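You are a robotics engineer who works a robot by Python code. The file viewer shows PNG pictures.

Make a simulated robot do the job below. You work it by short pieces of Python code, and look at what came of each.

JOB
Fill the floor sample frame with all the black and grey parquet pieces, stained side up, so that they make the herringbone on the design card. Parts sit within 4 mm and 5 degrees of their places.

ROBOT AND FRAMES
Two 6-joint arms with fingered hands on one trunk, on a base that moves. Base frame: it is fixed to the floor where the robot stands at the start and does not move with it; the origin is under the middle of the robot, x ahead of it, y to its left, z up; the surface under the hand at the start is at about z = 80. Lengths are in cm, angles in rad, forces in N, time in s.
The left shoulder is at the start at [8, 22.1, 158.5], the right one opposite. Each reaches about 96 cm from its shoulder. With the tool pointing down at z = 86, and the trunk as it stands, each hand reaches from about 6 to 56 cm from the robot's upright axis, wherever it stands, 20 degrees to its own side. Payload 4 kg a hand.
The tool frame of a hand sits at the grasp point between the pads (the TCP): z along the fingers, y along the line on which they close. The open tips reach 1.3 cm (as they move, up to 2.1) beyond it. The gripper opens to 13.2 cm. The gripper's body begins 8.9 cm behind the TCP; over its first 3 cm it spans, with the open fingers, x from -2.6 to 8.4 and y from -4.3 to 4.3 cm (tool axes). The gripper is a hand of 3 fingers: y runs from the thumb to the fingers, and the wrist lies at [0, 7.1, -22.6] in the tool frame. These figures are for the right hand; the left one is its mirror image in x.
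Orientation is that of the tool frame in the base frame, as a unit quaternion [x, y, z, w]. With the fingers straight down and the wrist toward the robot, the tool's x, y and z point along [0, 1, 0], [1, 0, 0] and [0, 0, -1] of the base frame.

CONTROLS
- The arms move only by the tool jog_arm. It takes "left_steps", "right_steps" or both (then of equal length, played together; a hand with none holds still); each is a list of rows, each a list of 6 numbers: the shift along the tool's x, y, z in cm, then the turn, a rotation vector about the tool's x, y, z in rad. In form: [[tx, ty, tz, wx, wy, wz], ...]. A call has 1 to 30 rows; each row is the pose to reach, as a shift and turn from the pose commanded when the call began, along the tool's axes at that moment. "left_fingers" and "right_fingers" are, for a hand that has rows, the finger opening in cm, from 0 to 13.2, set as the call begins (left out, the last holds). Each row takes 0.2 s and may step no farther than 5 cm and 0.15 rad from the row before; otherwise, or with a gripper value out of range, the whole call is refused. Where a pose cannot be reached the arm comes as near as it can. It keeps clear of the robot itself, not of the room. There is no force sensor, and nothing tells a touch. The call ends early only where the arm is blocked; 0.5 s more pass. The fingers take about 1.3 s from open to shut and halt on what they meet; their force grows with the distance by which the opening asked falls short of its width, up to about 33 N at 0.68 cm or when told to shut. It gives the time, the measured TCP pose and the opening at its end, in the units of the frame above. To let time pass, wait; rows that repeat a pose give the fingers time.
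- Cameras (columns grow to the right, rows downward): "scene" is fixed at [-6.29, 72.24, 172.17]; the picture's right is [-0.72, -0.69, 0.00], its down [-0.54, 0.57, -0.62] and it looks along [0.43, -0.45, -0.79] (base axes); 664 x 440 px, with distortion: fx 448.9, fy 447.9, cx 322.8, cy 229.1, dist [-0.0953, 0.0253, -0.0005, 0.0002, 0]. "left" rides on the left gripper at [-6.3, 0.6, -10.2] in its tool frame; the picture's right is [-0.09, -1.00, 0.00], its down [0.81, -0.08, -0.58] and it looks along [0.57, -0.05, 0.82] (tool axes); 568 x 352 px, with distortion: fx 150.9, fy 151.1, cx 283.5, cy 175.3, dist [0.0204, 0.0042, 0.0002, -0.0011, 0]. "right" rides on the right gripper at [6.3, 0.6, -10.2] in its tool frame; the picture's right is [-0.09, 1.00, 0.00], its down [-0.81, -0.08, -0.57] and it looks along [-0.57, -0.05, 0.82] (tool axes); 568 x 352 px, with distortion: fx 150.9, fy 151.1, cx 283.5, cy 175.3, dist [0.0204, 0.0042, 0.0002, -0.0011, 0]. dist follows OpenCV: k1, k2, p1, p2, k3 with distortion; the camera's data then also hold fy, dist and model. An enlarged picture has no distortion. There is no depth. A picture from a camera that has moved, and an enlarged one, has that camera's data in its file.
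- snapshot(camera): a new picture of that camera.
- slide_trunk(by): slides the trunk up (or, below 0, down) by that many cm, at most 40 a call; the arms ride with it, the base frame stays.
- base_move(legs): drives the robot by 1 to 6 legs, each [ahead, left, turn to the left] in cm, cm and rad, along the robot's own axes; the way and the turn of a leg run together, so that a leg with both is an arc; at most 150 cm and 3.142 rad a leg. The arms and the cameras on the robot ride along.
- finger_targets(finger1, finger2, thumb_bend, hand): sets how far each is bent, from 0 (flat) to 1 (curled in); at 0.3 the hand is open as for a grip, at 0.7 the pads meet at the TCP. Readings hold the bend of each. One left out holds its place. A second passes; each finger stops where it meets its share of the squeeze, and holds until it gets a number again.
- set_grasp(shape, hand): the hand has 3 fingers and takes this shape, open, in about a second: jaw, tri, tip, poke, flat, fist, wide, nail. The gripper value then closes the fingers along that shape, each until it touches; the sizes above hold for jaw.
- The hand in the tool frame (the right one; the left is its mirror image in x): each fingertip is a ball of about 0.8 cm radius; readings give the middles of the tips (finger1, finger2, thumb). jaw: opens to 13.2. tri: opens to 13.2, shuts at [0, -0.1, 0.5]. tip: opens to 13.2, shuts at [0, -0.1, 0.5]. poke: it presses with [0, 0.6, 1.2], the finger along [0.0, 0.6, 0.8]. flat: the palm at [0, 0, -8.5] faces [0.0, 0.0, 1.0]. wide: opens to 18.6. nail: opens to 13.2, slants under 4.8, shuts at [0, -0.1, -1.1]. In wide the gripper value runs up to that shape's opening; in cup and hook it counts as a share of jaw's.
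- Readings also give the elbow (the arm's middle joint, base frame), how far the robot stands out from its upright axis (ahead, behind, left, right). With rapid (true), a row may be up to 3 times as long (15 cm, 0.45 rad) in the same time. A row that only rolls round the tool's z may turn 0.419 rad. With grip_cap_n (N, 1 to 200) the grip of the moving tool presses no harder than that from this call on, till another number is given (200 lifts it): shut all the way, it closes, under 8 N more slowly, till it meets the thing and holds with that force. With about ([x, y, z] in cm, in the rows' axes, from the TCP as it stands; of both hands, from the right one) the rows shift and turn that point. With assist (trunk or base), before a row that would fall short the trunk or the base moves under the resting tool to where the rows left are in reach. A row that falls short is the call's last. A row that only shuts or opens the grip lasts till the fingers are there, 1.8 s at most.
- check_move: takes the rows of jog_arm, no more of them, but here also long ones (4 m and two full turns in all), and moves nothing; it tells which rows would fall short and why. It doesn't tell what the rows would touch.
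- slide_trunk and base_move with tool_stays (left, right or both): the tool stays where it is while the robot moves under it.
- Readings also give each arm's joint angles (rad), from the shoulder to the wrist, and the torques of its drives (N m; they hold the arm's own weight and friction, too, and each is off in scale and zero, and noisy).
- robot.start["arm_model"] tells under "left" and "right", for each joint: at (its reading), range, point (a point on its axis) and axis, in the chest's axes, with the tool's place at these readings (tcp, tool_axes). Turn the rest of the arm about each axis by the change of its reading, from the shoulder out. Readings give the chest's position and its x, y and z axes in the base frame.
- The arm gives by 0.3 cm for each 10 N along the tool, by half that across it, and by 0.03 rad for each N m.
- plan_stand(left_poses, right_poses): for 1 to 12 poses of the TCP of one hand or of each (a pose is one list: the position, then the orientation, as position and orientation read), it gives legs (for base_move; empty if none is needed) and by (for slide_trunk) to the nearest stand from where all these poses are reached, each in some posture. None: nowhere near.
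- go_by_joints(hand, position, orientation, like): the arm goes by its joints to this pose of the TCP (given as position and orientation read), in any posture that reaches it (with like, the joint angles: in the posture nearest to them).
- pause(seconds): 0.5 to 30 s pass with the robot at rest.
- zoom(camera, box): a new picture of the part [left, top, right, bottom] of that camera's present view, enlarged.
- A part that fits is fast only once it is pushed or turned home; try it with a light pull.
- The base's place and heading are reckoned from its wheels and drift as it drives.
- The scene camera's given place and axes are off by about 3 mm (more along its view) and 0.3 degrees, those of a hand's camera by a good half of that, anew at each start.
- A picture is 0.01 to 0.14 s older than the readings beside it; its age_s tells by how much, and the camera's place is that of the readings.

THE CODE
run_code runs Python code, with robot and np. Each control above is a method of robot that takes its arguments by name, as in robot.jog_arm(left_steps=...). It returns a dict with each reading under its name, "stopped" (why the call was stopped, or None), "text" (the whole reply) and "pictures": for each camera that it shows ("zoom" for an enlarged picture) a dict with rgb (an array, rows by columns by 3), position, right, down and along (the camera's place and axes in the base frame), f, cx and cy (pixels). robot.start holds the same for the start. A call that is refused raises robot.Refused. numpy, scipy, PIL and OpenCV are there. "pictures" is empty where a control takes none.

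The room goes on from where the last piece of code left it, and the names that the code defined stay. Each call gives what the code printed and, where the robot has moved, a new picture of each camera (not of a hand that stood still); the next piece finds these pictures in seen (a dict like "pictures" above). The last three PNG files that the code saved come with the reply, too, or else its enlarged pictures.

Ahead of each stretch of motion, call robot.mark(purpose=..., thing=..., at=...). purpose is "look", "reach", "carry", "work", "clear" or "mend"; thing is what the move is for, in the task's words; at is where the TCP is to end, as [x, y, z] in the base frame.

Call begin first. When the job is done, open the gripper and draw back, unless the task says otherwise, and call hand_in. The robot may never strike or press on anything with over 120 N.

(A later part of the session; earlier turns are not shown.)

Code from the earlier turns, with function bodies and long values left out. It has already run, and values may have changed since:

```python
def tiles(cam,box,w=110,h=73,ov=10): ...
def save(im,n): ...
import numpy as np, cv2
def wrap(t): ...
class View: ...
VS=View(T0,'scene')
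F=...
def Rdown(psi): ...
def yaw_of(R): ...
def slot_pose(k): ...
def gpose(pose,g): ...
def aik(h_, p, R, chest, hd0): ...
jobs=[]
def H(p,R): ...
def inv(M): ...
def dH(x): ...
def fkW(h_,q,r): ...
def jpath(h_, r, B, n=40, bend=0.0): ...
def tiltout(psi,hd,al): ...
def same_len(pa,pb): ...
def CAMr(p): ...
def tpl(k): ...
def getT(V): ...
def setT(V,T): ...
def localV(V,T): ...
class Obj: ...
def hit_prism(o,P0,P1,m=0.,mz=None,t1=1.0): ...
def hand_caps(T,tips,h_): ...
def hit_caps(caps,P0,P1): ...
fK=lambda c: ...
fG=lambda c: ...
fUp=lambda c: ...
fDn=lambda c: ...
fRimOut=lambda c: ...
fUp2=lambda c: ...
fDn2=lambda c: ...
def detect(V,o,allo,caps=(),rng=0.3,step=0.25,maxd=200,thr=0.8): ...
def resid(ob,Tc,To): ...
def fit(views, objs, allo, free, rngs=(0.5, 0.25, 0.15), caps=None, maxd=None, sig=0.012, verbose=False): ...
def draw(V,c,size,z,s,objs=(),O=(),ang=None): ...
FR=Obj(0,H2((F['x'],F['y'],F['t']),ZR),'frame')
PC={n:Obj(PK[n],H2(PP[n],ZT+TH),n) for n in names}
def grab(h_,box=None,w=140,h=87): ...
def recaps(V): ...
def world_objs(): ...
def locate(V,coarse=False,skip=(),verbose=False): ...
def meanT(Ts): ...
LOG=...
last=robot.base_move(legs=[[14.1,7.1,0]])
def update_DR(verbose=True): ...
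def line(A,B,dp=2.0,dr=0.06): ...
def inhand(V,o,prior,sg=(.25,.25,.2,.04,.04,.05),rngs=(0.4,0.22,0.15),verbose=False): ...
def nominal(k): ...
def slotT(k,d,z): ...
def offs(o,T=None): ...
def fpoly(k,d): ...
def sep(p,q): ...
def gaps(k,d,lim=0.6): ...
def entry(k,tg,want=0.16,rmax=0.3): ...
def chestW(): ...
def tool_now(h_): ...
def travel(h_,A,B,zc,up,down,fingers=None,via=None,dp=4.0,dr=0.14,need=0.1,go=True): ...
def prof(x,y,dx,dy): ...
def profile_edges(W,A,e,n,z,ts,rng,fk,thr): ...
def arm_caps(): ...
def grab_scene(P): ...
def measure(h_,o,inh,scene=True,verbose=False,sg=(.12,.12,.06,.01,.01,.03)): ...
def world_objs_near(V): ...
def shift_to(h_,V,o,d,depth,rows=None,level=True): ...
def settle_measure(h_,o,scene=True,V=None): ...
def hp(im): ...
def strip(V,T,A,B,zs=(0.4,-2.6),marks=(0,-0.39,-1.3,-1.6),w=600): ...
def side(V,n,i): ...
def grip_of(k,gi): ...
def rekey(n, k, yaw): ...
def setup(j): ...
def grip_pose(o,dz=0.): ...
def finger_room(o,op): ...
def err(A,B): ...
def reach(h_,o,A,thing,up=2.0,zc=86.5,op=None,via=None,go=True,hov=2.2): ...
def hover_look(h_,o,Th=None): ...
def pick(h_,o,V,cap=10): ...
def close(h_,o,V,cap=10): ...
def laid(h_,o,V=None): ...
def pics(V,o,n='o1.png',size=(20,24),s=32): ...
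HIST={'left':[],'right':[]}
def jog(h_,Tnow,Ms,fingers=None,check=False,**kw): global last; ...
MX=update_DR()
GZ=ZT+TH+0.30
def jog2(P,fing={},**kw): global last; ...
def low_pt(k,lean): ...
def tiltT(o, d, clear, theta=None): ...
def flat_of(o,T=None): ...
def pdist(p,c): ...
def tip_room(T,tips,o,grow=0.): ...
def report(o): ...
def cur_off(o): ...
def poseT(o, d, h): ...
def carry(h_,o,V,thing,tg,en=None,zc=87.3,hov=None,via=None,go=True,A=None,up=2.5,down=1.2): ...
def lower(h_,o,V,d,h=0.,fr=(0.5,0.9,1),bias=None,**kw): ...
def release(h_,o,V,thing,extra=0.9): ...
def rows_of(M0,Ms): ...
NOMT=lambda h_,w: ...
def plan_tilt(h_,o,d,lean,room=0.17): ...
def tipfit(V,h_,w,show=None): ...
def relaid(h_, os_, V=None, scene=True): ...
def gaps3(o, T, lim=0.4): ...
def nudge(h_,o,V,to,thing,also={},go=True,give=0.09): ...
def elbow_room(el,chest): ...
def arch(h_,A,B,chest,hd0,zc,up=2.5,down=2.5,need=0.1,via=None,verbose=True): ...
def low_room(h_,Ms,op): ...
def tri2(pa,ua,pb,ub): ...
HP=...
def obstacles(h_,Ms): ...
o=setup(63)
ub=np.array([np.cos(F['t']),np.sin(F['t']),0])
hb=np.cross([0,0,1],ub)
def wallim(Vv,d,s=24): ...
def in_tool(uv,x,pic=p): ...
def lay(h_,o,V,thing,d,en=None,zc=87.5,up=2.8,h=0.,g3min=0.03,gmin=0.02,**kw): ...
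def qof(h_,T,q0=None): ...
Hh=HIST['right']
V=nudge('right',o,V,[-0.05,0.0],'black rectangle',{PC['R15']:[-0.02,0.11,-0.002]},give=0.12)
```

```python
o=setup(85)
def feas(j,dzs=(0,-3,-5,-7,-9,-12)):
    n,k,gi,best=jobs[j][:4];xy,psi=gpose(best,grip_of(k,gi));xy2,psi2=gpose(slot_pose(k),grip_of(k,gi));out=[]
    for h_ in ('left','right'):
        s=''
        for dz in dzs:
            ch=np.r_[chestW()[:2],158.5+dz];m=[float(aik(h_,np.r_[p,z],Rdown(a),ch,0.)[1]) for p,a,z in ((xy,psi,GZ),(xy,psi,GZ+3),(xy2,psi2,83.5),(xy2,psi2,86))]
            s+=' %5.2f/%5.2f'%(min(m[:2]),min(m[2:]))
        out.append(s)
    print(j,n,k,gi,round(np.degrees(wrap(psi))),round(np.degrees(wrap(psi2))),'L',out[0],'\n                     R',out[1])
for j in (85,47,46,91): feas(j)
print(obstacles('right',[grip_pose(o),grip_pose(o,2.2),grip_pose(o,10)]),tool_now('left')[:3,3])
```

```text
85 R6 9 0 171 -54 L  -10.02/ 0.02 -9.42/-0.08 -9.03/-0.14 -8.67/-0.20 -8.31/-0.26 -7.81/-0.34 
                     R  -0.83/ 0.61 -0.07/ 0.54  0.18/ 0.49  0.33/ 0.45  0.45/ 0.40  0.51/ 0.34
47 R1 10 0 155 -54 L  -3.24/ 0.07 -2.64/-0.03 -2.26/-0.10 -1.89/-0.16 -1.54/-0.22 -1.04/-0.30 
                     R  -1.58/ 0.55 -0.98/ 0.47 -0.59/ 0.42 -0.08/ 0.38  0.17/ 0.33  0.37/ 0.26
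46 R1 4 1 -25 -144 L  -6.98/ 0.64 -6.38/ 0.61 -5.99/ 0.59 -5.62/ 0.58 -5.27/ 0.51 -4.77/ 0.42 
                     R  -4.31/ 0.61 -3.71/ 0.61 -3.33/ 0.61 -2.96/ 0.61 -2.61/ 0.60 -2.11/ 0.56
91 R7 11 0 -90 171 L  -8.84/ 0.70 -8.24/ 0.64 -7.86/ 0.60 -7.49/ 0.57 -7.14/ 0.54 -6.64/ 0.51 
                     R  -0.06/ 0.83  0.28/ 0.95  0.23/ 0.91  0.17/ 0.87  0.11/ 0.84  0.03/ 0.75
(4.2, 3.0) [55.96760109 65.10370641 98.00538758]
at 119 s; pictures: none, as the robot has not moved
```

```python
def reach_slide(h_,o,A,thing,by,up=2.5,zc=87,op=None,hov=2.4):
    global last
    op=op or o.g[2]+1.8;Th=grip_pose(o,hov);B=Th.copy();B[2,3]-=by;print('finger room',finger_room(o,op))
    robot.mark(purpose='reach',thing=thing,at=grip_pose(o)[:3,3].tolist())
    travel(h_,A,B,zc,up,0.01,fingers=op)
    last=robot.slide_trunk(by=by);print(last['stopped'],last['chest position'],last['left_position'],last['right_position'])
    HIST[h_].append(dict(rows=[[0]*6],T0=B,r=None,log=len(LOG)))
    return hover_look(h_,o,Th)
V=reach_slide('right',o,V.tool,'grey rectangle',-9.5);pics(V,o)
```

```text
finger room 7.85
right turn -136 deg, tilt 0.00, margins 0.66 0.59 0.57, q7 1.25>2.44, elbow z>121 via [ 59. -15.] 0
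lowest 1.0 elbow room 7.8 rows 21 card, wall (4.5, 3.0) other hand 46.0 {}
None [14.13, 6.97, 149.08] [56.07, 65.09, 88.45] [67.84, -48.09, 84.35]
locate right n 302 med 0.003 sd [0.0076 0.0126 0.0159 0.0008 0.0003 0.0003] world-read [0.035 0.073 0.035] [0.0019 0.0011 0.0008]
  hover err [-0.275  0.098  0.113  0.    -0.     0.001]
  piece refit [-0. -0. -0.] 144 0.004
at 126 s; pictures: scene, right, left, o1.png
```

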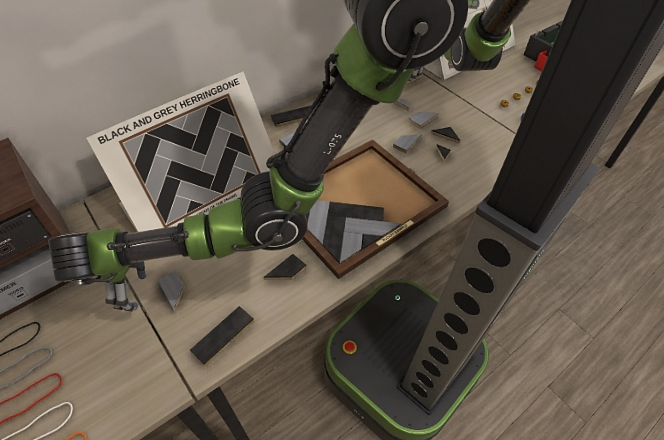

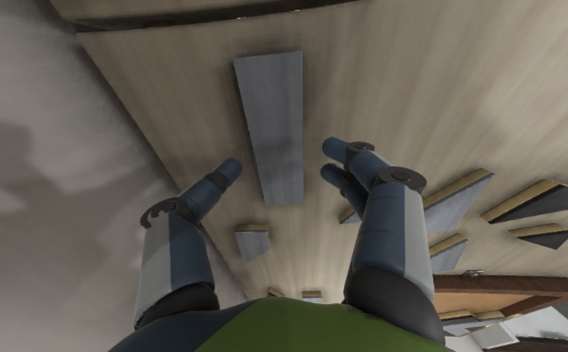

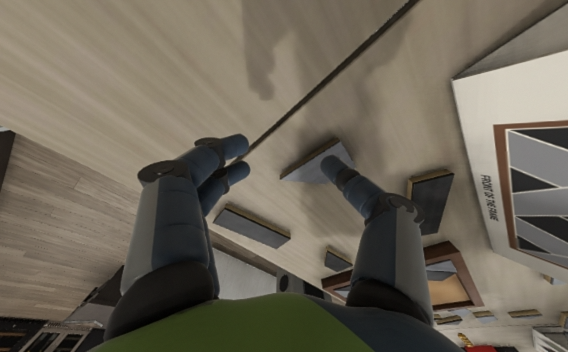

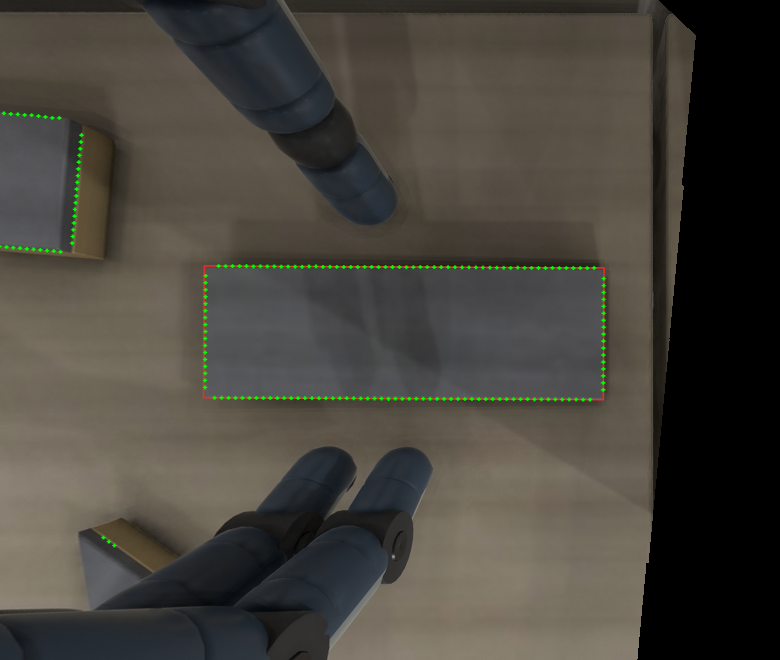

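```python
src=open('lib7.py').read().replace("if ob[0]<1.5 or","if ob[1]<WALLMIN or ob[0]<1.5 or");open('lib7.py','w').write(src);exec(src[src.index('def travel'):src.index('def report')]);WALLMIN=-1.0
src=open('lib6.py').read().replace("[70,0,500,270]","[0,0,568,290]");open('lib6.py','w').write(src);exec(src)
V=pick('right',o,V);pics(V,o)
plan_tilt('right',o,[0.1,0.1,0],[1,1],room=0.2)
for d in ([0.1,0.0,0],[0.12,-0.04,0],[0.15,-0.06,0],[0.2,-0.08,0]): print(d,gaps(9,d),gaps3(o,poseT(o,d,0)))
carry('right',o,V,'grey rectangle',[0.15,-0.06,0],en=[0.15,-0.06,0],go=False,zc=87.5,up=2.8)
```

```text
locate right n 344 med 0.002 sd [0.0063 0.0095 0.0122 0.0006 0.0002 0.0003] world-read [0.142 0.135 0.071] [ 0.0008 -0.0002  0.0009]
  grip pose err [-0.017 -0.04   0.029 -0.001  0.001 -0.007]
locate right n 201 med 0.001 sd [0.0332 0.019  0.0165 0.0008 0.0005 0.0009] world-read [0.132 0.139 0.082] [ 0.0007 -0.0004  0.0005]
  grip 4.34 hand moved [-0.001  0.014 -0.028 -0.    -0.    -0.   ]
piece R6 n 121 med 0.003 sd [0.0049 0.0088 0.0129 0.0021 0.0037 0.0009] moved [-0.066  0.01   0.022 -0.001 -0.001 -0.001] top z 81.594 tips z [-0.19 -0.23 -0.17]
theta 0.22 clear 0.08 tip room [0.26 0.27 0.2 ] [0.14 0.15 0.32] q [-0.46 -0.08 -0.    1.55  0.9  -1.64  1.4 ] margin 0.37
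[0.1, 0.0, 0] {2: 0.03, 8: 0.152, 3: 0.149} {2: 0.031, 8: 0.267, 3: 0.263}
[0.12, -0.04, 0] {2: 0.072, 8: 0.138, 3: 0.135} {2: 0.073, 8: 0.253, 3: 0.249}
[0.15, -0.06, 0] {2: 0.108, 8: 0.145, 3: 0.142} {2: 0.109, 8: 0.26, 3: 0.256}
[0.2, -0.08, 0] {2: 0.157, 8: 0.166, 3: 0.163} {2: 0.156, 8: 0.282, 3: 0.277}
entry [ 0.15 -0.06  0.  ] {2: 0.108, 8: 0.145, 3: 0.142} target {2: 0.108, 8: 0.145, 3: 0.142}
right turn 135 deg, tilt 0.00, margins 0.48 0.34 0.34, q7 2.40>1.44, elbow z>111 via [ 68. -31.] 0
lowest 1.4 elbow room 10.7 rows 21 card, wall (4.2, 3.0) other hand 46.3 {}
[]
at 129 s; pictures: scene, right, o1.png
```

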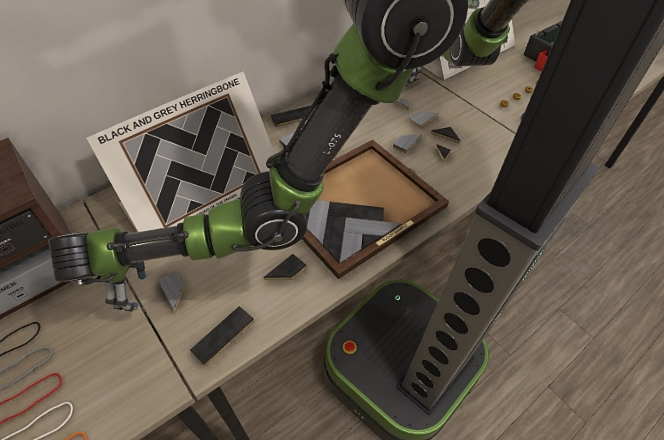

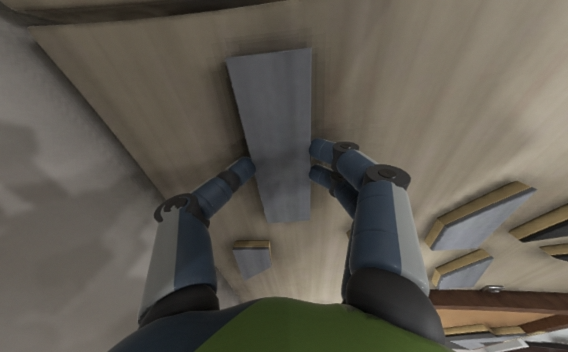

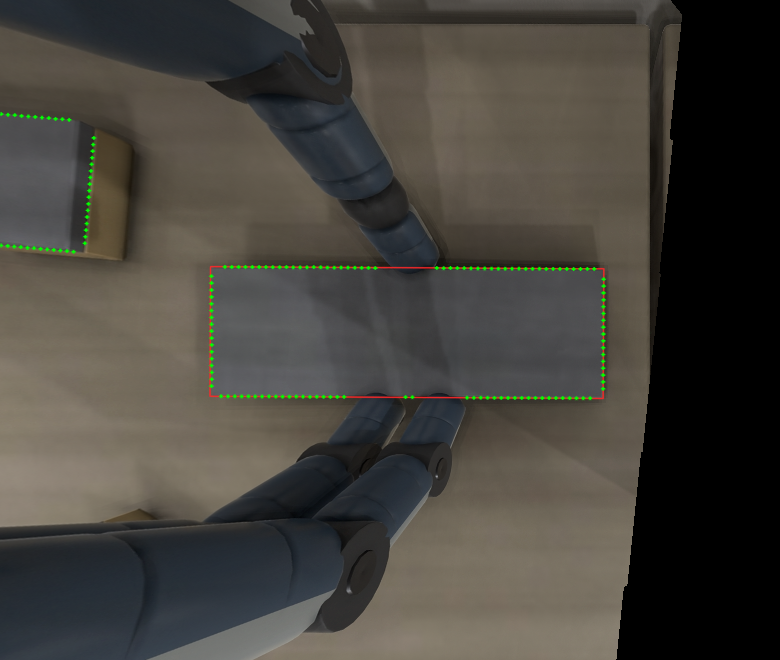

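```python
lib17=r'''
def byk(k): return [q for q in PC.values() if getattr(q,'placed',False) and q.k==k][0]
def refresh(V,o,ks,sg=0.05):
    # hand camera and some laid pieces fitted together, with the scene camera's help
    qs=[byk(k) for k in ks];allo=[FR]+list(PC.values());Sv=grab_scene(np.vstack([q.poly() for q in qs]));d0=[offs(q) for q in qs];inh=inv(getT(V))@o.T
    f=fit([V,Sv],world_objs_near(V),allo,[(V,[.2,.2,.12,.003,.003,.004],V.prior)]+[(q,(sg,sg,0,0,0,0.005),q.T.copy()) for q in qs],rngs=(0.2,0.15),only={id(Sv):qs})
    V.tool=getT(V)@inv(MX[V.name])
    if getattr(o,'held',False): o.T=getT(V)@inh
    for q,d,sd in zip(qs,d0,f['sd'][1:]): print('   refresh',q.k,d.round(3),'->',offs(q).round(3),'sd',sd[[0,1,5]].round(3),[(x['V'].name[0],x['i'],len(x['r']),round(float(np.median(x['r'])),3)) for x in f['O'] if x['o'] is q])
    print('   camera sd',f['sd'][0].round(3))
'''
open('lib17.py','w').write(lib17);exec(lib17)
V=carry('right',o,V,'grey rectangle',[0.15,-0.06,0],en=[0.15,-0.06,0],zc=87.5,up=2.8);refresh(V,o,[2,3,8,1]);report(o);pics(V,o,size=(26,30),s=26)
```

```text
entry [ 0.15 -0.06  0.  ] {2: 0.108, 8: 0.145, 3: 0.142} target {2: 0.108, 8: 0.145, 3: 0.142}
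right turn 135 deg, tilt 0.00, margins 0.48 0.34 0.34, q7 2.40>1.44, elbow z>111 via [ 68. -31.] 0
lowest 1.4 elbow room 10.7 rows 21 card, wall (4.2, 3.0) other hand 46.3 {}
locate right n 449 med 0.008 sd [0.0084 0.0128 0.0063 0.0003 0.0003 0.0003] world-read [ 0.067 -0.054  0.06 ] [-0.0005  0.0036  0.0015]
  piece: hand-only [0.511 0.056 0.001] scene pts 59 edges [('r', 0, 33, 0.011), ('r', 1, 16, -0.01), ('r', 2, 39, 0.002), ('s', 0, 23, -0.001), ('s', 1, 17, 0.005), ('s', 2, 19, 0.002)] slip [ 0.01  -0.011 -0.024 -0.004  0.003  0.   ] grip 4.27
  flat offset [ 0.311 -0.264  0.001] corners over floor [2.64 2.66 1.62 1.6 ] gaps {2: 0.365, 8: 0.114, 3: 0.109}
  tip room [1.81 1.79 1.63]
  hover err [-0.208 -0.122 -0.143 -0.004 -0.001  0.   ]
   refresh 2 [ 0.027 -0.063 -0.009] -> [ 0.043 -0.061 -0.009] sd [0.028 0.022 0.004] [('r', 0, 15, -0.001), ('r', 2, 6, 0.0)]
   refresh 3 [-0.024  0.016 -0.003] -> [-0.005  0.016 -0.004] sd [0.049 0.02  0.004] [('r', 0, 24, -0.001)]
   refresh 8 [-0.06  -0.01  -0.007] -> [-0.057 -0.018 -0.007] sd [0.008 0.008 0.002] [('r', 1, 14, -0.039), ('s', 1, 17, 0.004), ('s', 2, 50, -0.0)]
   refresh 1 [-0.021  0.007  0.011] -> [-0.021  0.007  0.011] sd [0.05  0.05  0.005] []
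   camera sd [0.009 0.017 0.007 0.    0.    0.   ]
  flat offset [ 0.318 -0.26   0.   ] corners over floor [2.63 2.66 1.62 1.59] gaps {2: 0.362, 8: 0.125, 3: 0.103}
at 134 s; pictures: scene, right, o1.png
```

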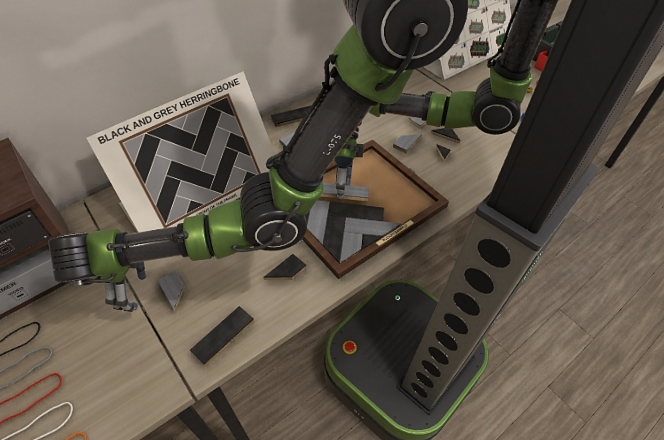

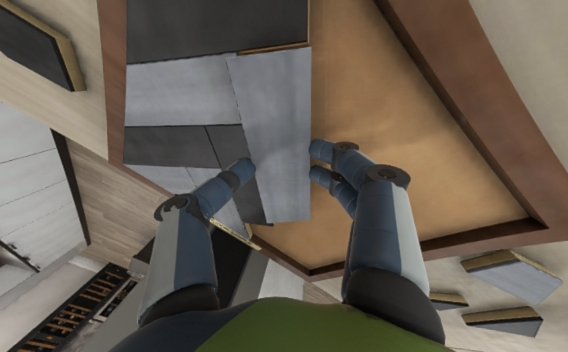

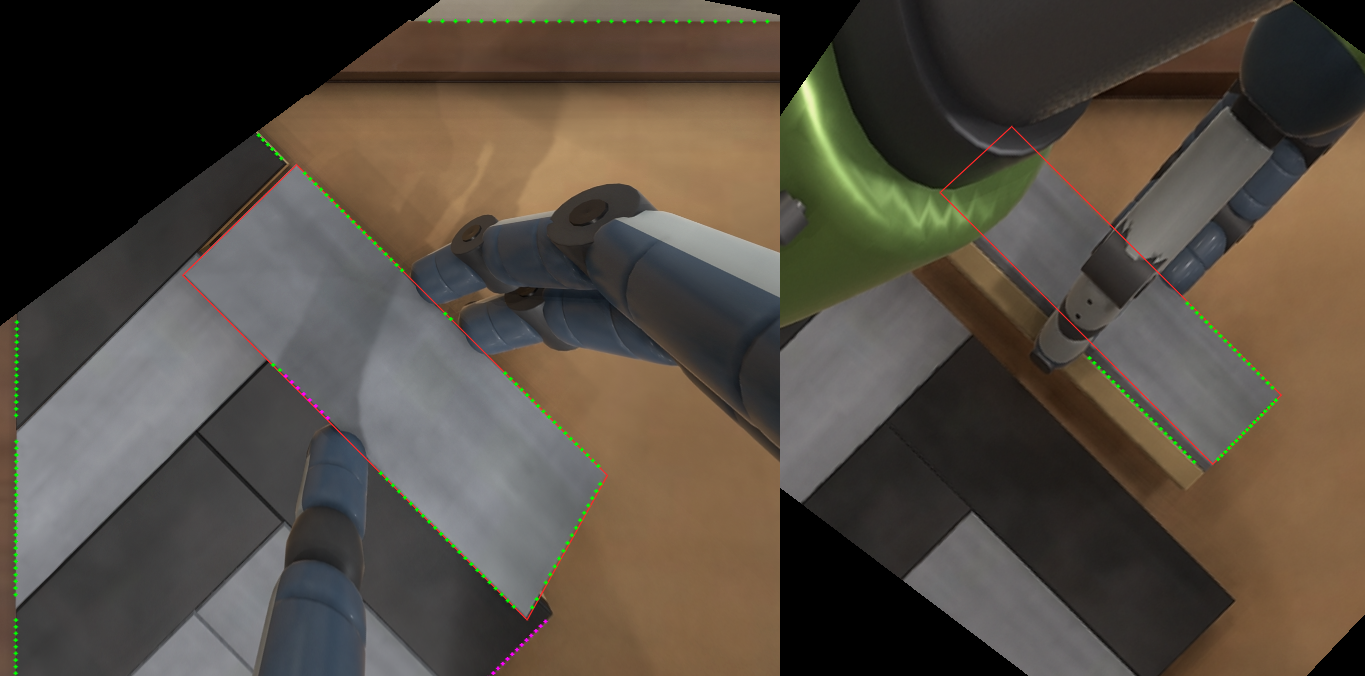

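```python
def down(h_,o,V,thing,d,h=0.,g3min=0.03,gmin=-0.03):
    V=lower(h_,o,V,d,h=h);g3=gaps3(o,o.T);g=gaps(o.k,cur_off(o));print('3D gaps',g3)
    if min(list(g3.values())+[1])>g3min and min(g.values())>gmin: V=release(h_,o,V,thing)
    else: print('NOT RELEASED')
    pics(V,o);return V
V=down('right',o,V,'grey rectangle',[0.18,-0.09,0])
```

```text
locate right n 385 med 0.009 sd [0.009  0.015  0.0071 0.0003 0.0004 0.0004] world-read [-0.02  -0.19   0.135] [-0.0002  0.0044  0.0004]
  piece: hand-only [0.373 0.229 0.   ] scene pts 59 edges [('r', 1, 16, -0.005), ('r', 2, 40, -0.001), ('s', 0, 23, -0.0), ('s', 1, 17, 0.002), ('s', 2, 19, 0.003)] slip [ 0.003  0.003 -0.004  0.    -0.     0.001] grip 4.27
  flat offset [ 0.128 -0.036  0.001] corners over floor [1.06 1.08 0.04 0.02] gaps {2: 0.07, 8: 0.149, 3: 0.125}
  tip room [0.23 0.21 0.06]
  asked [ 0.184  0.11  -1.53  -0.002  0.002  0.   ] err [ 0.065  0.044 -0.041  0.001  0.003 -0.001] torq [-0.4, 7.42, 0.94, 7.17, 0.51, 0.03, -0.09]
3D gaps {2: 0.07, 8: 0.265, 3: 0.24}
locate right n 350 med 0.007 sd [0.0091 0.0137 0.0067 0.0003 0.0004 0.0003] world-read [-0.016 -0.195  0.139] [-0.0003  0.0044  0.0005]
  free fit: top [ 0.01 -0.05 -0.04  0.02] sd z [0.038 0.009 0.004]
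  laid R6 9 sd [0.008 0.007 0.001] edges [('r', 1, 17, -0.036), ('r', 2, 55, 0.001), ('s', 1, 17, 0.005), ('s', 2, 22, -0.009)]
  offset [ 0.221  0.065 -0.001] gaps {2: 0.068, 8: 0.29, 3: 0.275}
  shift on release [ 0.093  0.101 -0.002]
at 136 s; pictures: scene, right, o1.png
```

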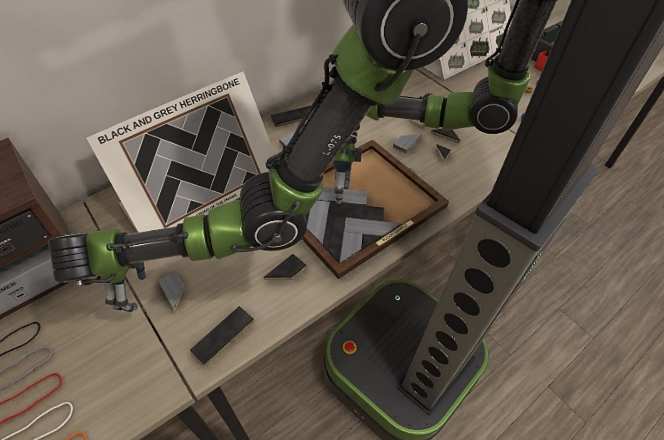

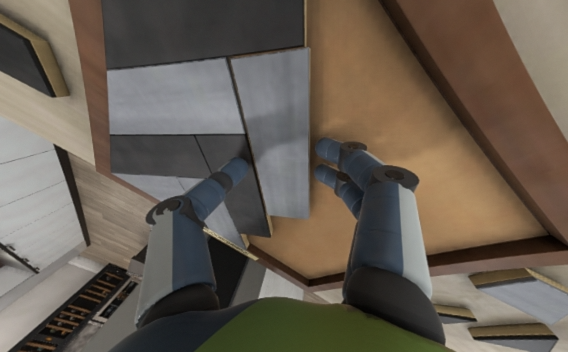

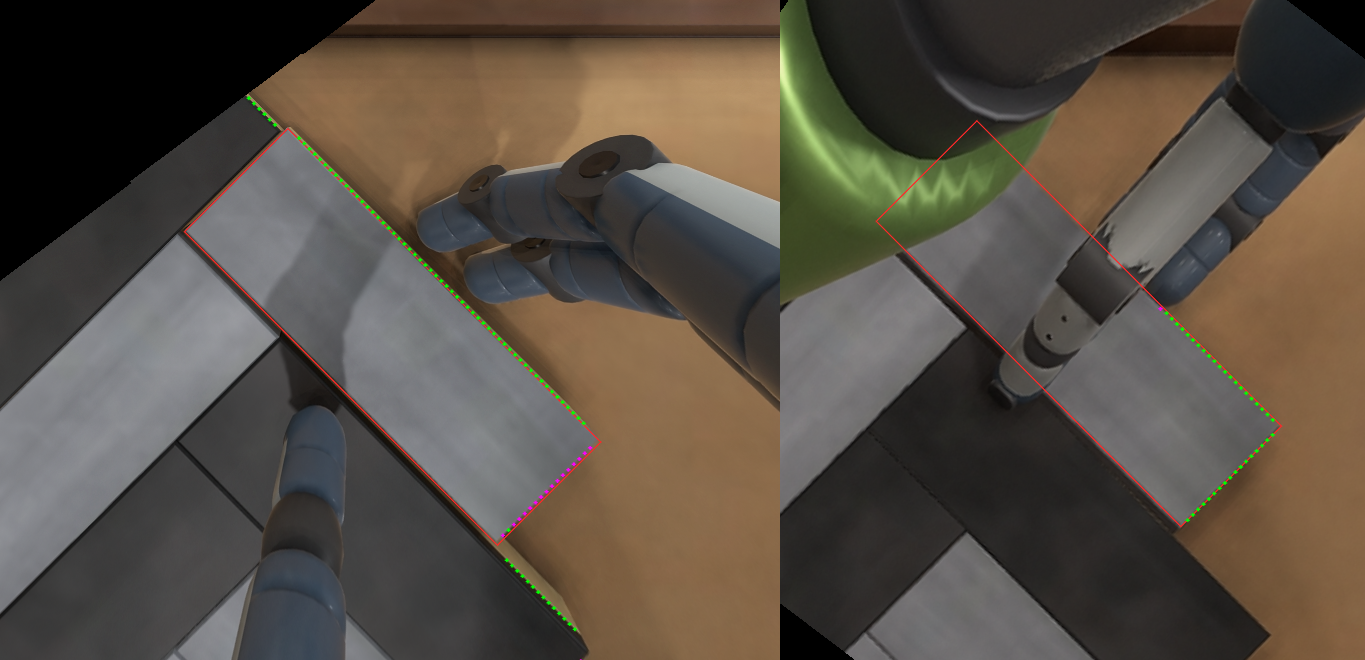

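```python
src=open('lib5.py').read().replace("L_.append((A-n*BV,B-n*BV,n,0.,None","L_.append((A-n*BV,B-n*BV,n,-0.025,None");open('lib5.py','w').write(src);exec(src[src.index('fKR='):src.index('def resid')])
V=nudge('right',o,V,[0.0,-0.12],'grey rectangle',{},give=0.12);pics(V,o);print(last['right_joint torques'],last['right_grip_width'])
```

```text
gap [0.477 0.461] tip heights [1.02 1.02 2.68] move [-0.638 -0.601] tip room [0.15 0.15 0.32] [0.15 0.15 0.32]
locate right n 385 med 0.006 sd [0.0091 0.0147 0.007  0.0003 0.0004 0.0004] world-read [0.06  0.028 0.074] [-0.0013  0.0038  0.0003]
   R6 9 offset [ 0.045 -0.137 -0.005] sd [0.008 0.007 0.001] gaps {2: 0.095, 8: 0.032, 3: 0.029} [('r', 1, 16, -0.015), ('r', 2, 40, 0.003), ('s', 1, 17, 0.008), ('s', 2, 20, -0.015)]
  hand err [-0.05  -0.072 -0.005 -0.001 -0.001 -0.   ]
[-1.0, 5.94, 0.91, 6.99, 0.81, 0.08, -0.06] 5.66
at 137 s; pictures: scene, right, o1.png
```

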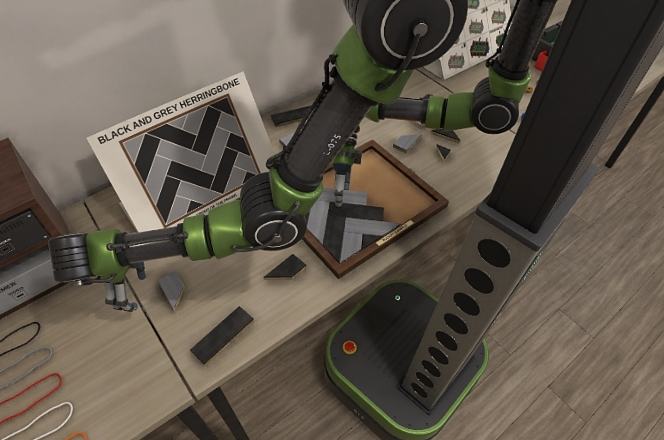

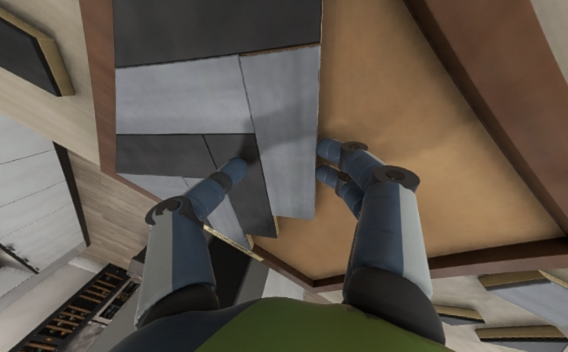

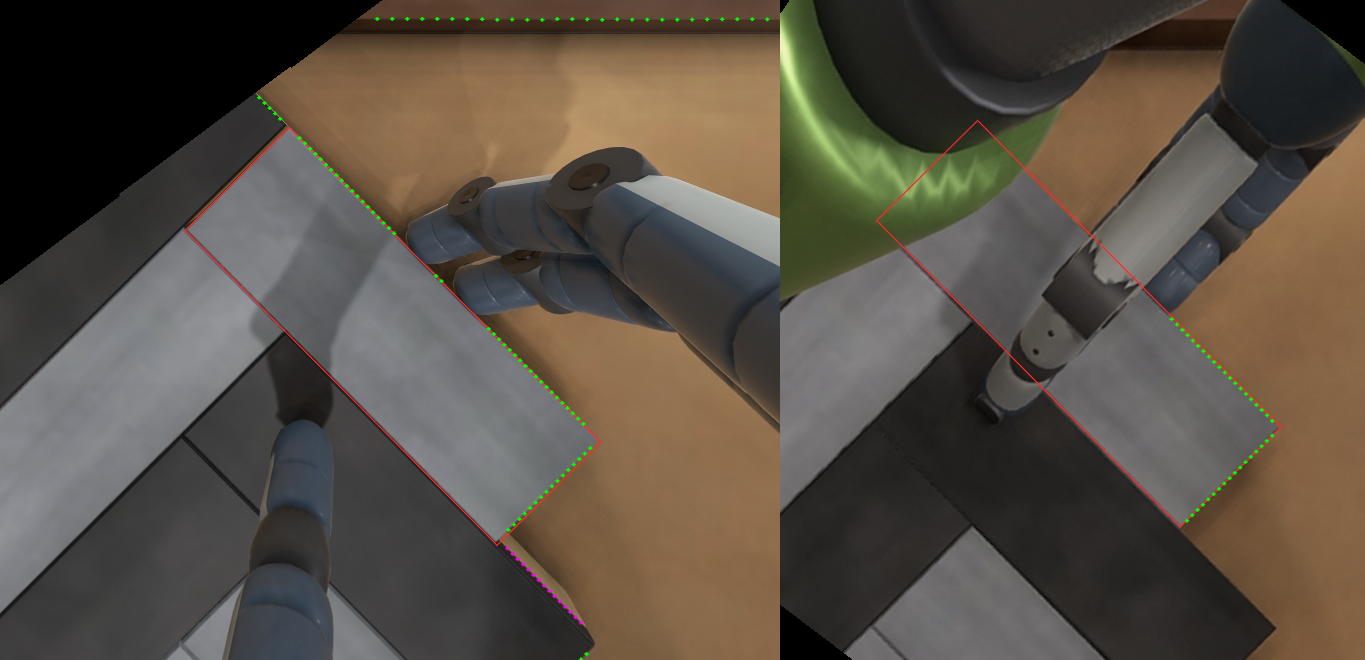

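```python
lib18=r'''
def obst_arr(h_,P,R):
    Q=HP[:,:3]*[1 if h_=='right' else -1,1,1];X=P[:,None]+np.einsum('nij,kj->nki',R,Q);r=HP[:,3]
    ub=np.array([np.cos(F['t']),np.sin(F['t']),0]);hb=np.cross([0,0,1],ub)
    wall=((np.array([86.3,0.,0])-X)@hb-r).min(1)
    v=hb*np.cos(1.018)+np.array([0,0,1])*np.sin(1.018);n=np.cross(ub,v);d=X-np.array([70.0,55.2,80.3])
    a=d@ub;b=d@v;card=(np.sqrt((a-np.clip(a,0,42.5))**2+(b-np.clip(b,0,33))**2+(d@n)**2)-r).min(1)
    d=X-np.array([57.6,-59.4,80.2]);st=(np.hypot(np.maximum(-(d@ub),0),np.maximum((d[...,2]*0.4-d@hb)*0.93,0))-r).min(1)
    return np.minimum(card,st),wall
'''
open('lib18.py','w').write(lib18);exec(lib18)
src=open('lib16.py').read().replace("                if best is None or c<best[0]","                for ob in obst_arr(h_,P,R): c+=8*max(0,min(5,ob[0],ob[-1])-0.05-ob.min())\n                if best is None or c<best[0]");open('lib16.py','w').write(src);exec(src)
o=setup(47);Tg=grip_pose(o);Th=H(Tg[:3,3]+[0,0,2.4]-hb*2.0,Tg[:3,:3]);print(obstacles('right',[Tg]),obstacles('right',[Th]),finger_room(o,6.0))
WALLMIN=-1.6;A=V.tool
Ms=travel('right',A,Th,87.5,2.5,0.5,go=False)
for M in Ms[::6]: print(M[:3,3].round(1),round(np.degrees(yaw_of(M))),obstacles('right',[M]))
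```

```text
(7.0, -3.0) (7.5, -1.0) 2.4
right turn 210 deg, tilt 0.74, margins 0.38 0.11 0.48, q7 1.42>-2.24, elbow z>111 via [62.  3.] 0
lowest 1.2 elbow room 12.3 rows 30 card, wall (5.8, -1.0) other hand 45.2 {'rapid': True}
[]
[45.3 10.4 83.7] -55 (14.9, 26.9)
[45.9 10.1 86.6] -43 (15.3, 26.4)
[48.3  9.  86.9] -25 (13.0, 26.1)
[51.9  7.3 87.2] -5 (10.8, 27.4)
[56.4  5.3 87.4] 20 (8.7, 26.0)
[61.4  2.9 87.5] 51 (6.8, 21.9)
[66.5  0.6 87.4] 74 (5.9, 17.9)
[71.2 -1.6 87.2] 96 (6.5, 12.4)
[75.1 -3.4 86.7] 120 (6.4, 5.9)
[78.  -4.8 86. ] 139 (6.3, 1.2)
[79.2 -5.3 85. ] 153 (7.4, -0.9)
at 137 s; pictures: scene
```

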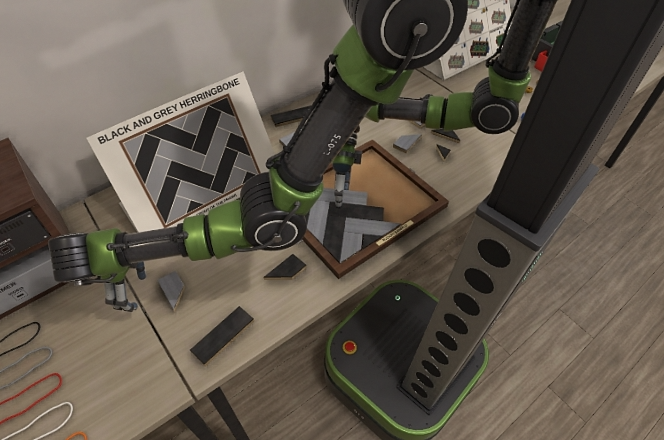

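```python
robot.mark(purpose='reach',thing='long black trapezoid',at=Tg[:3,3].tolist())
travel('right',A,Th,88.8,2.8,0.5,fingers=6.0)
V=hover_look('right',o,Th)
Sw=View(tiles('scene',[150,0,400,160],w=130,h=86));setT(Sw,getT(VS))
Hw=View(tiles('right',[0,0,300,352],w=190,h=118));setT(Hw,getT(V))
def wallim(Vv,d,s=18):
    a,z=np.meshgrid(np.arange(-30,25,1/s),np.arange(102,76,-1/s));P=np.array([86.3,0,0])+hb*d+a[...,None]*ub+z[...,None]*np.array([0,0,1.])
    return np.clip(Vv.sample(P)[0],0,255).astype(np.uint8)
save(np.clip((np.vstack([wallim(Sw,4),wallim(Hw,4)]).astype(float)-50)*2.2,0,255).astype(np.uint8),'o1.png')
```

```text
right turn 210 deg, tilt 0.76, margins 0.38 0.11 0.48, q7 1.42>-2.24, elbow z>111 via [55. 10.] 3
lowest 1.4 elbow room 11.8 rows 30 card, wall (5.8, -1.0) other hand 44.0 {'rapid': True}
locate right n 246 med 0.005 sd [0.0153 0.0131 0.0107 0.0008 0.001  0.0004] world-read [-0.064  0.15   0.009] [ 0.0018 -0.0028  0.0017]
  hover err [ 0.137  0.318 -0.033  0.003 -0.002  0.005]
  piece refit [-0.001 -0.001  0.001] 121 0.004
at 144 s; pictures: scene, right, o1.png
```

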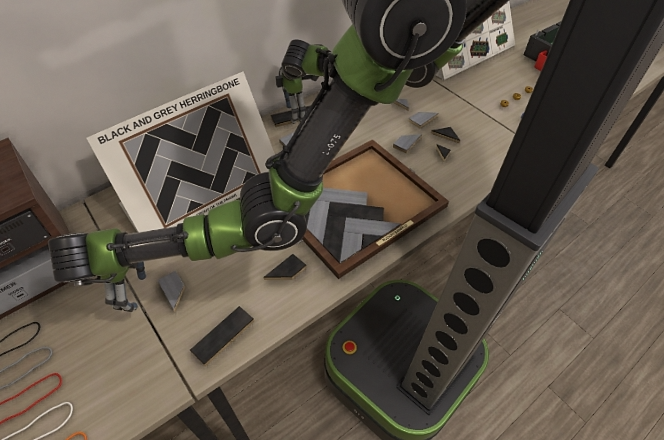

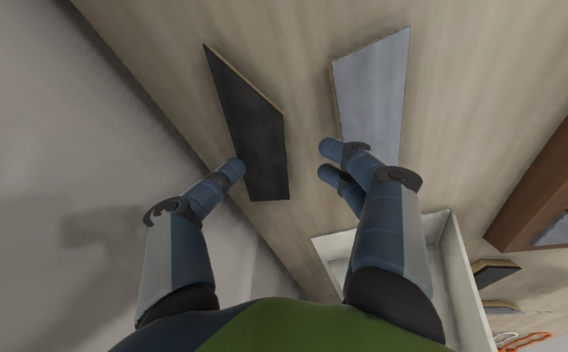

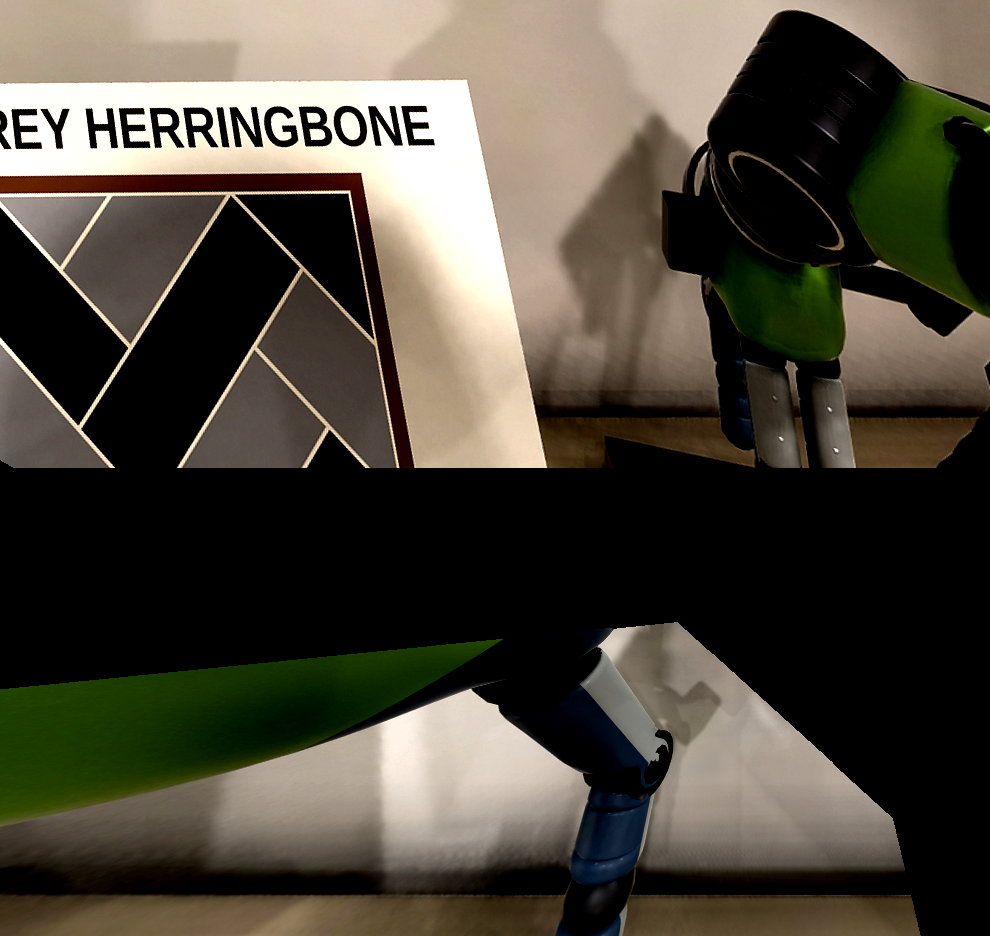

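```python
def wallim(Vv,d,s=30):
    a,z=np.meshgrid(np.arange(-2,14,1/s),np.arange(99,78,-1/s));P=np.array([86.3,0,0])+hb*d+a[...,None]*ub+z[...,None]*np.array([0,0,1.])
    im=Vv.sample(P)[0].mean(2);return np.clip((im-75)*3.2,0,255).astype(np.uint8)
save(np.vstack([np.hstack([wallim(Vv,d) for d in (3,5,7)]) for Vv in (Sw,Hw)]),'o1.png')
```

```text
at 144 s; pictures: o1.png
```

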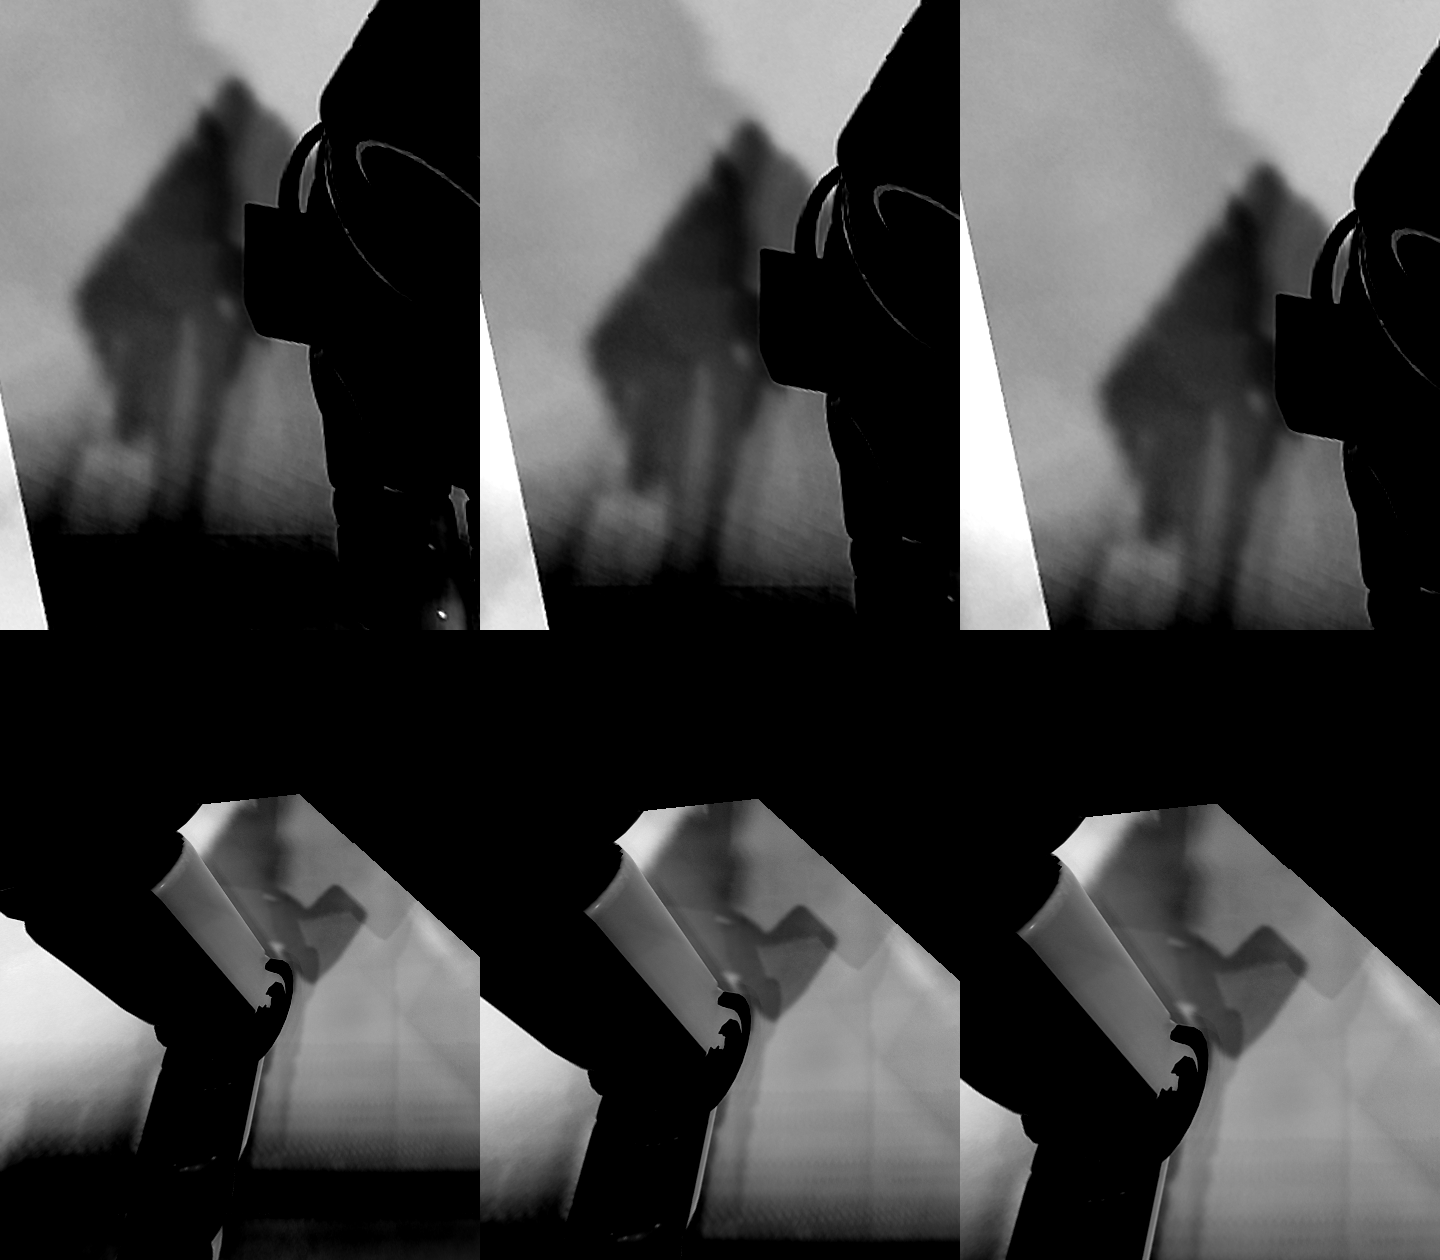

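```python
WALLMIN=-3.6
A=V.tool;Tg=grip_pose(o);P=lambda f,dz:H(np.r_[A[:2,3]+(Tg[:2,3]-A[:2,3])*f,GZ+dz],Tg[:3,:3])
jog('right',A,[P(0.45,2.25),P(0.9,1.9),P(1,1.2),P(1,0.4),P(1,0)],check=True)
V=grab('right');locate(V);e=err(V.tool,Tg);print(e)
if np.abs(e[:2]).max()<0.3 and abs(e[2])<0.12:
    V=close('right',o,V);pics(V,o)
    plan_tilt('right',o,[0.2,-0.2,0],[1,1],room=0.2)
    for d in ([0.1,-0.1,0],[0.2,-0.15,0],[0.25,-0.2,0],[0.3,-0.22,0]): print(d,gaps(10,d),gaps3(o,poseT(o,d,0)))
```

```text
locate right n 231 med 0.002 sd [0.0126 0.0105 0.0085 0.0007 0.0009 0.0006] world-read [0.004 0.053 0.056] [ 0.0015 -0.0022  0.0013]
[-0.07  -0.103  0.034  0.002  0.001  0.004]
locate right n 102 med 0.001 sd [0.0277 0.0187 0.0387 0.0011 0.0024 0.0012] world-read [-0.011  0.056  0.   ] [0.0011 0.0004 0.0008]
  grip 4.36 hand moved [-0.005  0.003 -0.056  0.001  0.001 -0.   ]
piece R1 n 109 med 0.002 sd [0.006  0.0127 0.0153 0.0032 0.0036 0.0013] moved [-0.054  0.02  -0.016 -0.001 -0.     0.003] top z 81.556 tips z [-0.22 -0.2  -0.09]
theta 0.15 clear 0.48 tip room [0.52 0.74 0.25] [0.14 0.66 0.33] q [-0.39  0.02  0.    1.48  0.82 -1.7   1.36] margin 0.31
[0.1, -0.1, 0] {'b': 0.183, 1: 0.351, 2: 0.072, 9: 0.11} {'b': 0.13, 1: 0.352, 2: 0.125, 9: 0.163}
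[0.2, -0.15, 0] {'b': 0.233, 1: 0.457, 2: 0.108, 9: 0.145} {'b': 0.18, 2: 0.161, 9: 0.199}
[0.25, -0.2, 0] {'b': 0.283, 1: 0.528, 2: 0.109, 9: 0.145} {'b': 0.23, 2: 0.162, 9: 0.199}
[0.3, -0.22, 0] {'b': 0.303, 1: 0.578, 2: 0.13, 9: 0.166} {'b': 0.25, 2: 0.183, 9: 0.221}
at 147 s; pictures: scene, right, o1.png
```

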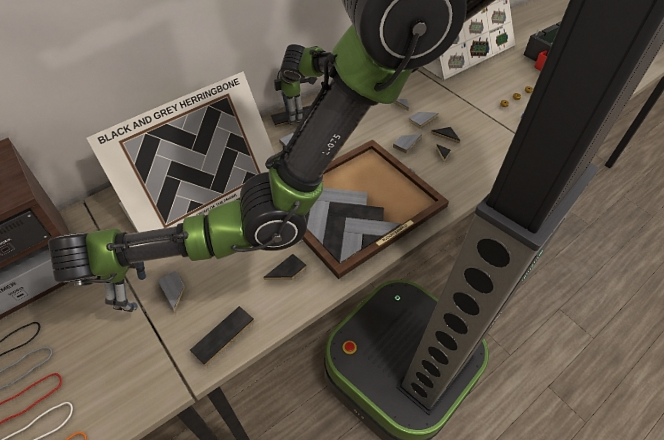

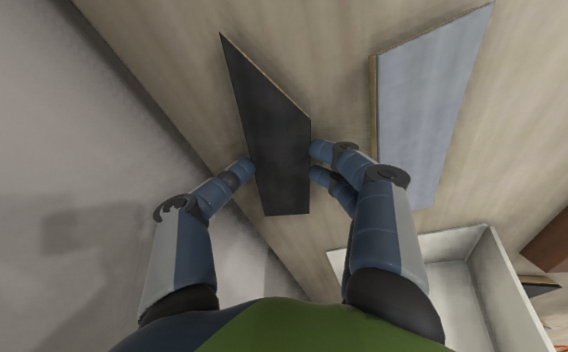

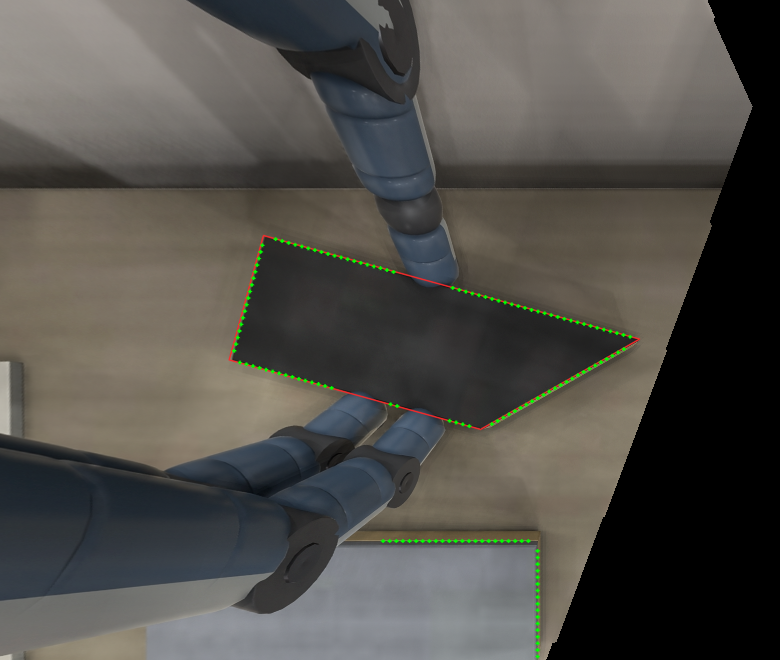

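```python
V=carry('right',o,V,'long black trapezoid',[0.17,-0.13,0],en=[0.2,-0.15,0],zc=89.5,up=2.8,hov=1.5);refresh(V,o,[2,9,1]);report(o);pics(V,o,size=(26,30),s=26)
```

```text
entry [ 0.2  -0.15  0.  ] {'b': 0.233, 1: 0.457, 2: 0.108, 9: 0.145} target {'b': 0.213, 1: 0.422, 2: 0.101, 9: 0.138}
right turn -210 deg, tilt 0.75, margins 0.23 0.09 0.27, q7 -2.16>1.40, elbow z>111 via [60.  8.] 2
lowest 0.9 elbow room 12.3 rows 30 card, wall (4.7, -3.0) other hand 45.7 {'rapid': True}
locate right n 378 med 0.007 sd [0.0127 0.0224 0.0146 0.0003 0.0006 0.0006] world-read [-0.087 -0.056  0.046] [-0.0021  0.0002  0.0006]
  piece: hand-only [ 0.326  0.061 -0.01 ] scene pts 5 edges [('r', 0, 32, 0.0), ('r', 1, 16, -0.002), ('r', 2, 21, 0.001), ('r', 3, 24, -0.001)] slip [-0.004 -0.006 -0.033  0.007  0.009 -0.003] grip 4.32
  flat offset [ 0.153 -0.09  -0.011] corners over floor [2.81 2.7  2.01 2.09] gaps {'b': 0.094, 1: 0.359, 2: 0.195, 9: 0.136}
  tip room [1.54 2.32 1.8 ]
  hover err [ 0.056  0.026  0.103 -0.007 -0.001 -0.006]
   refresh 2 [ 0.043 -0.061 -0.009] -> [ 0.031 -0.061 -0.008] sd [0.049 0.02  0.004] [('r', 0, 24, 0.0)]
   refresh 9 [ 0.045 -0.137 -0.005] -> [ 0.048 -0.156 -0.004] sd [0.011 0.012 0.003] [('r', 1, 14, -0.003), ('s', 1, 17, 0.002), ('s', 2, 27, -0.0)]
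   refresh 1 [-0.021  0.007  0.011] -> [-0.011  0.007  0.011] sd [0.05  0.023 0.005] [('r', 0, 10, -0.001)]
   camera sd [0.013 0.026 0.016 0.    0.001 0.001]
  flat offset [ 0.16  -0.093 -0.011] corners over floor [2.82 2.7  2.02 2.1 ] gaps {'b': 0.095, 1: 0.36, 2: 0.207, 9: 0.145}
at 154 s; pictures: scene, right, o1.png
```

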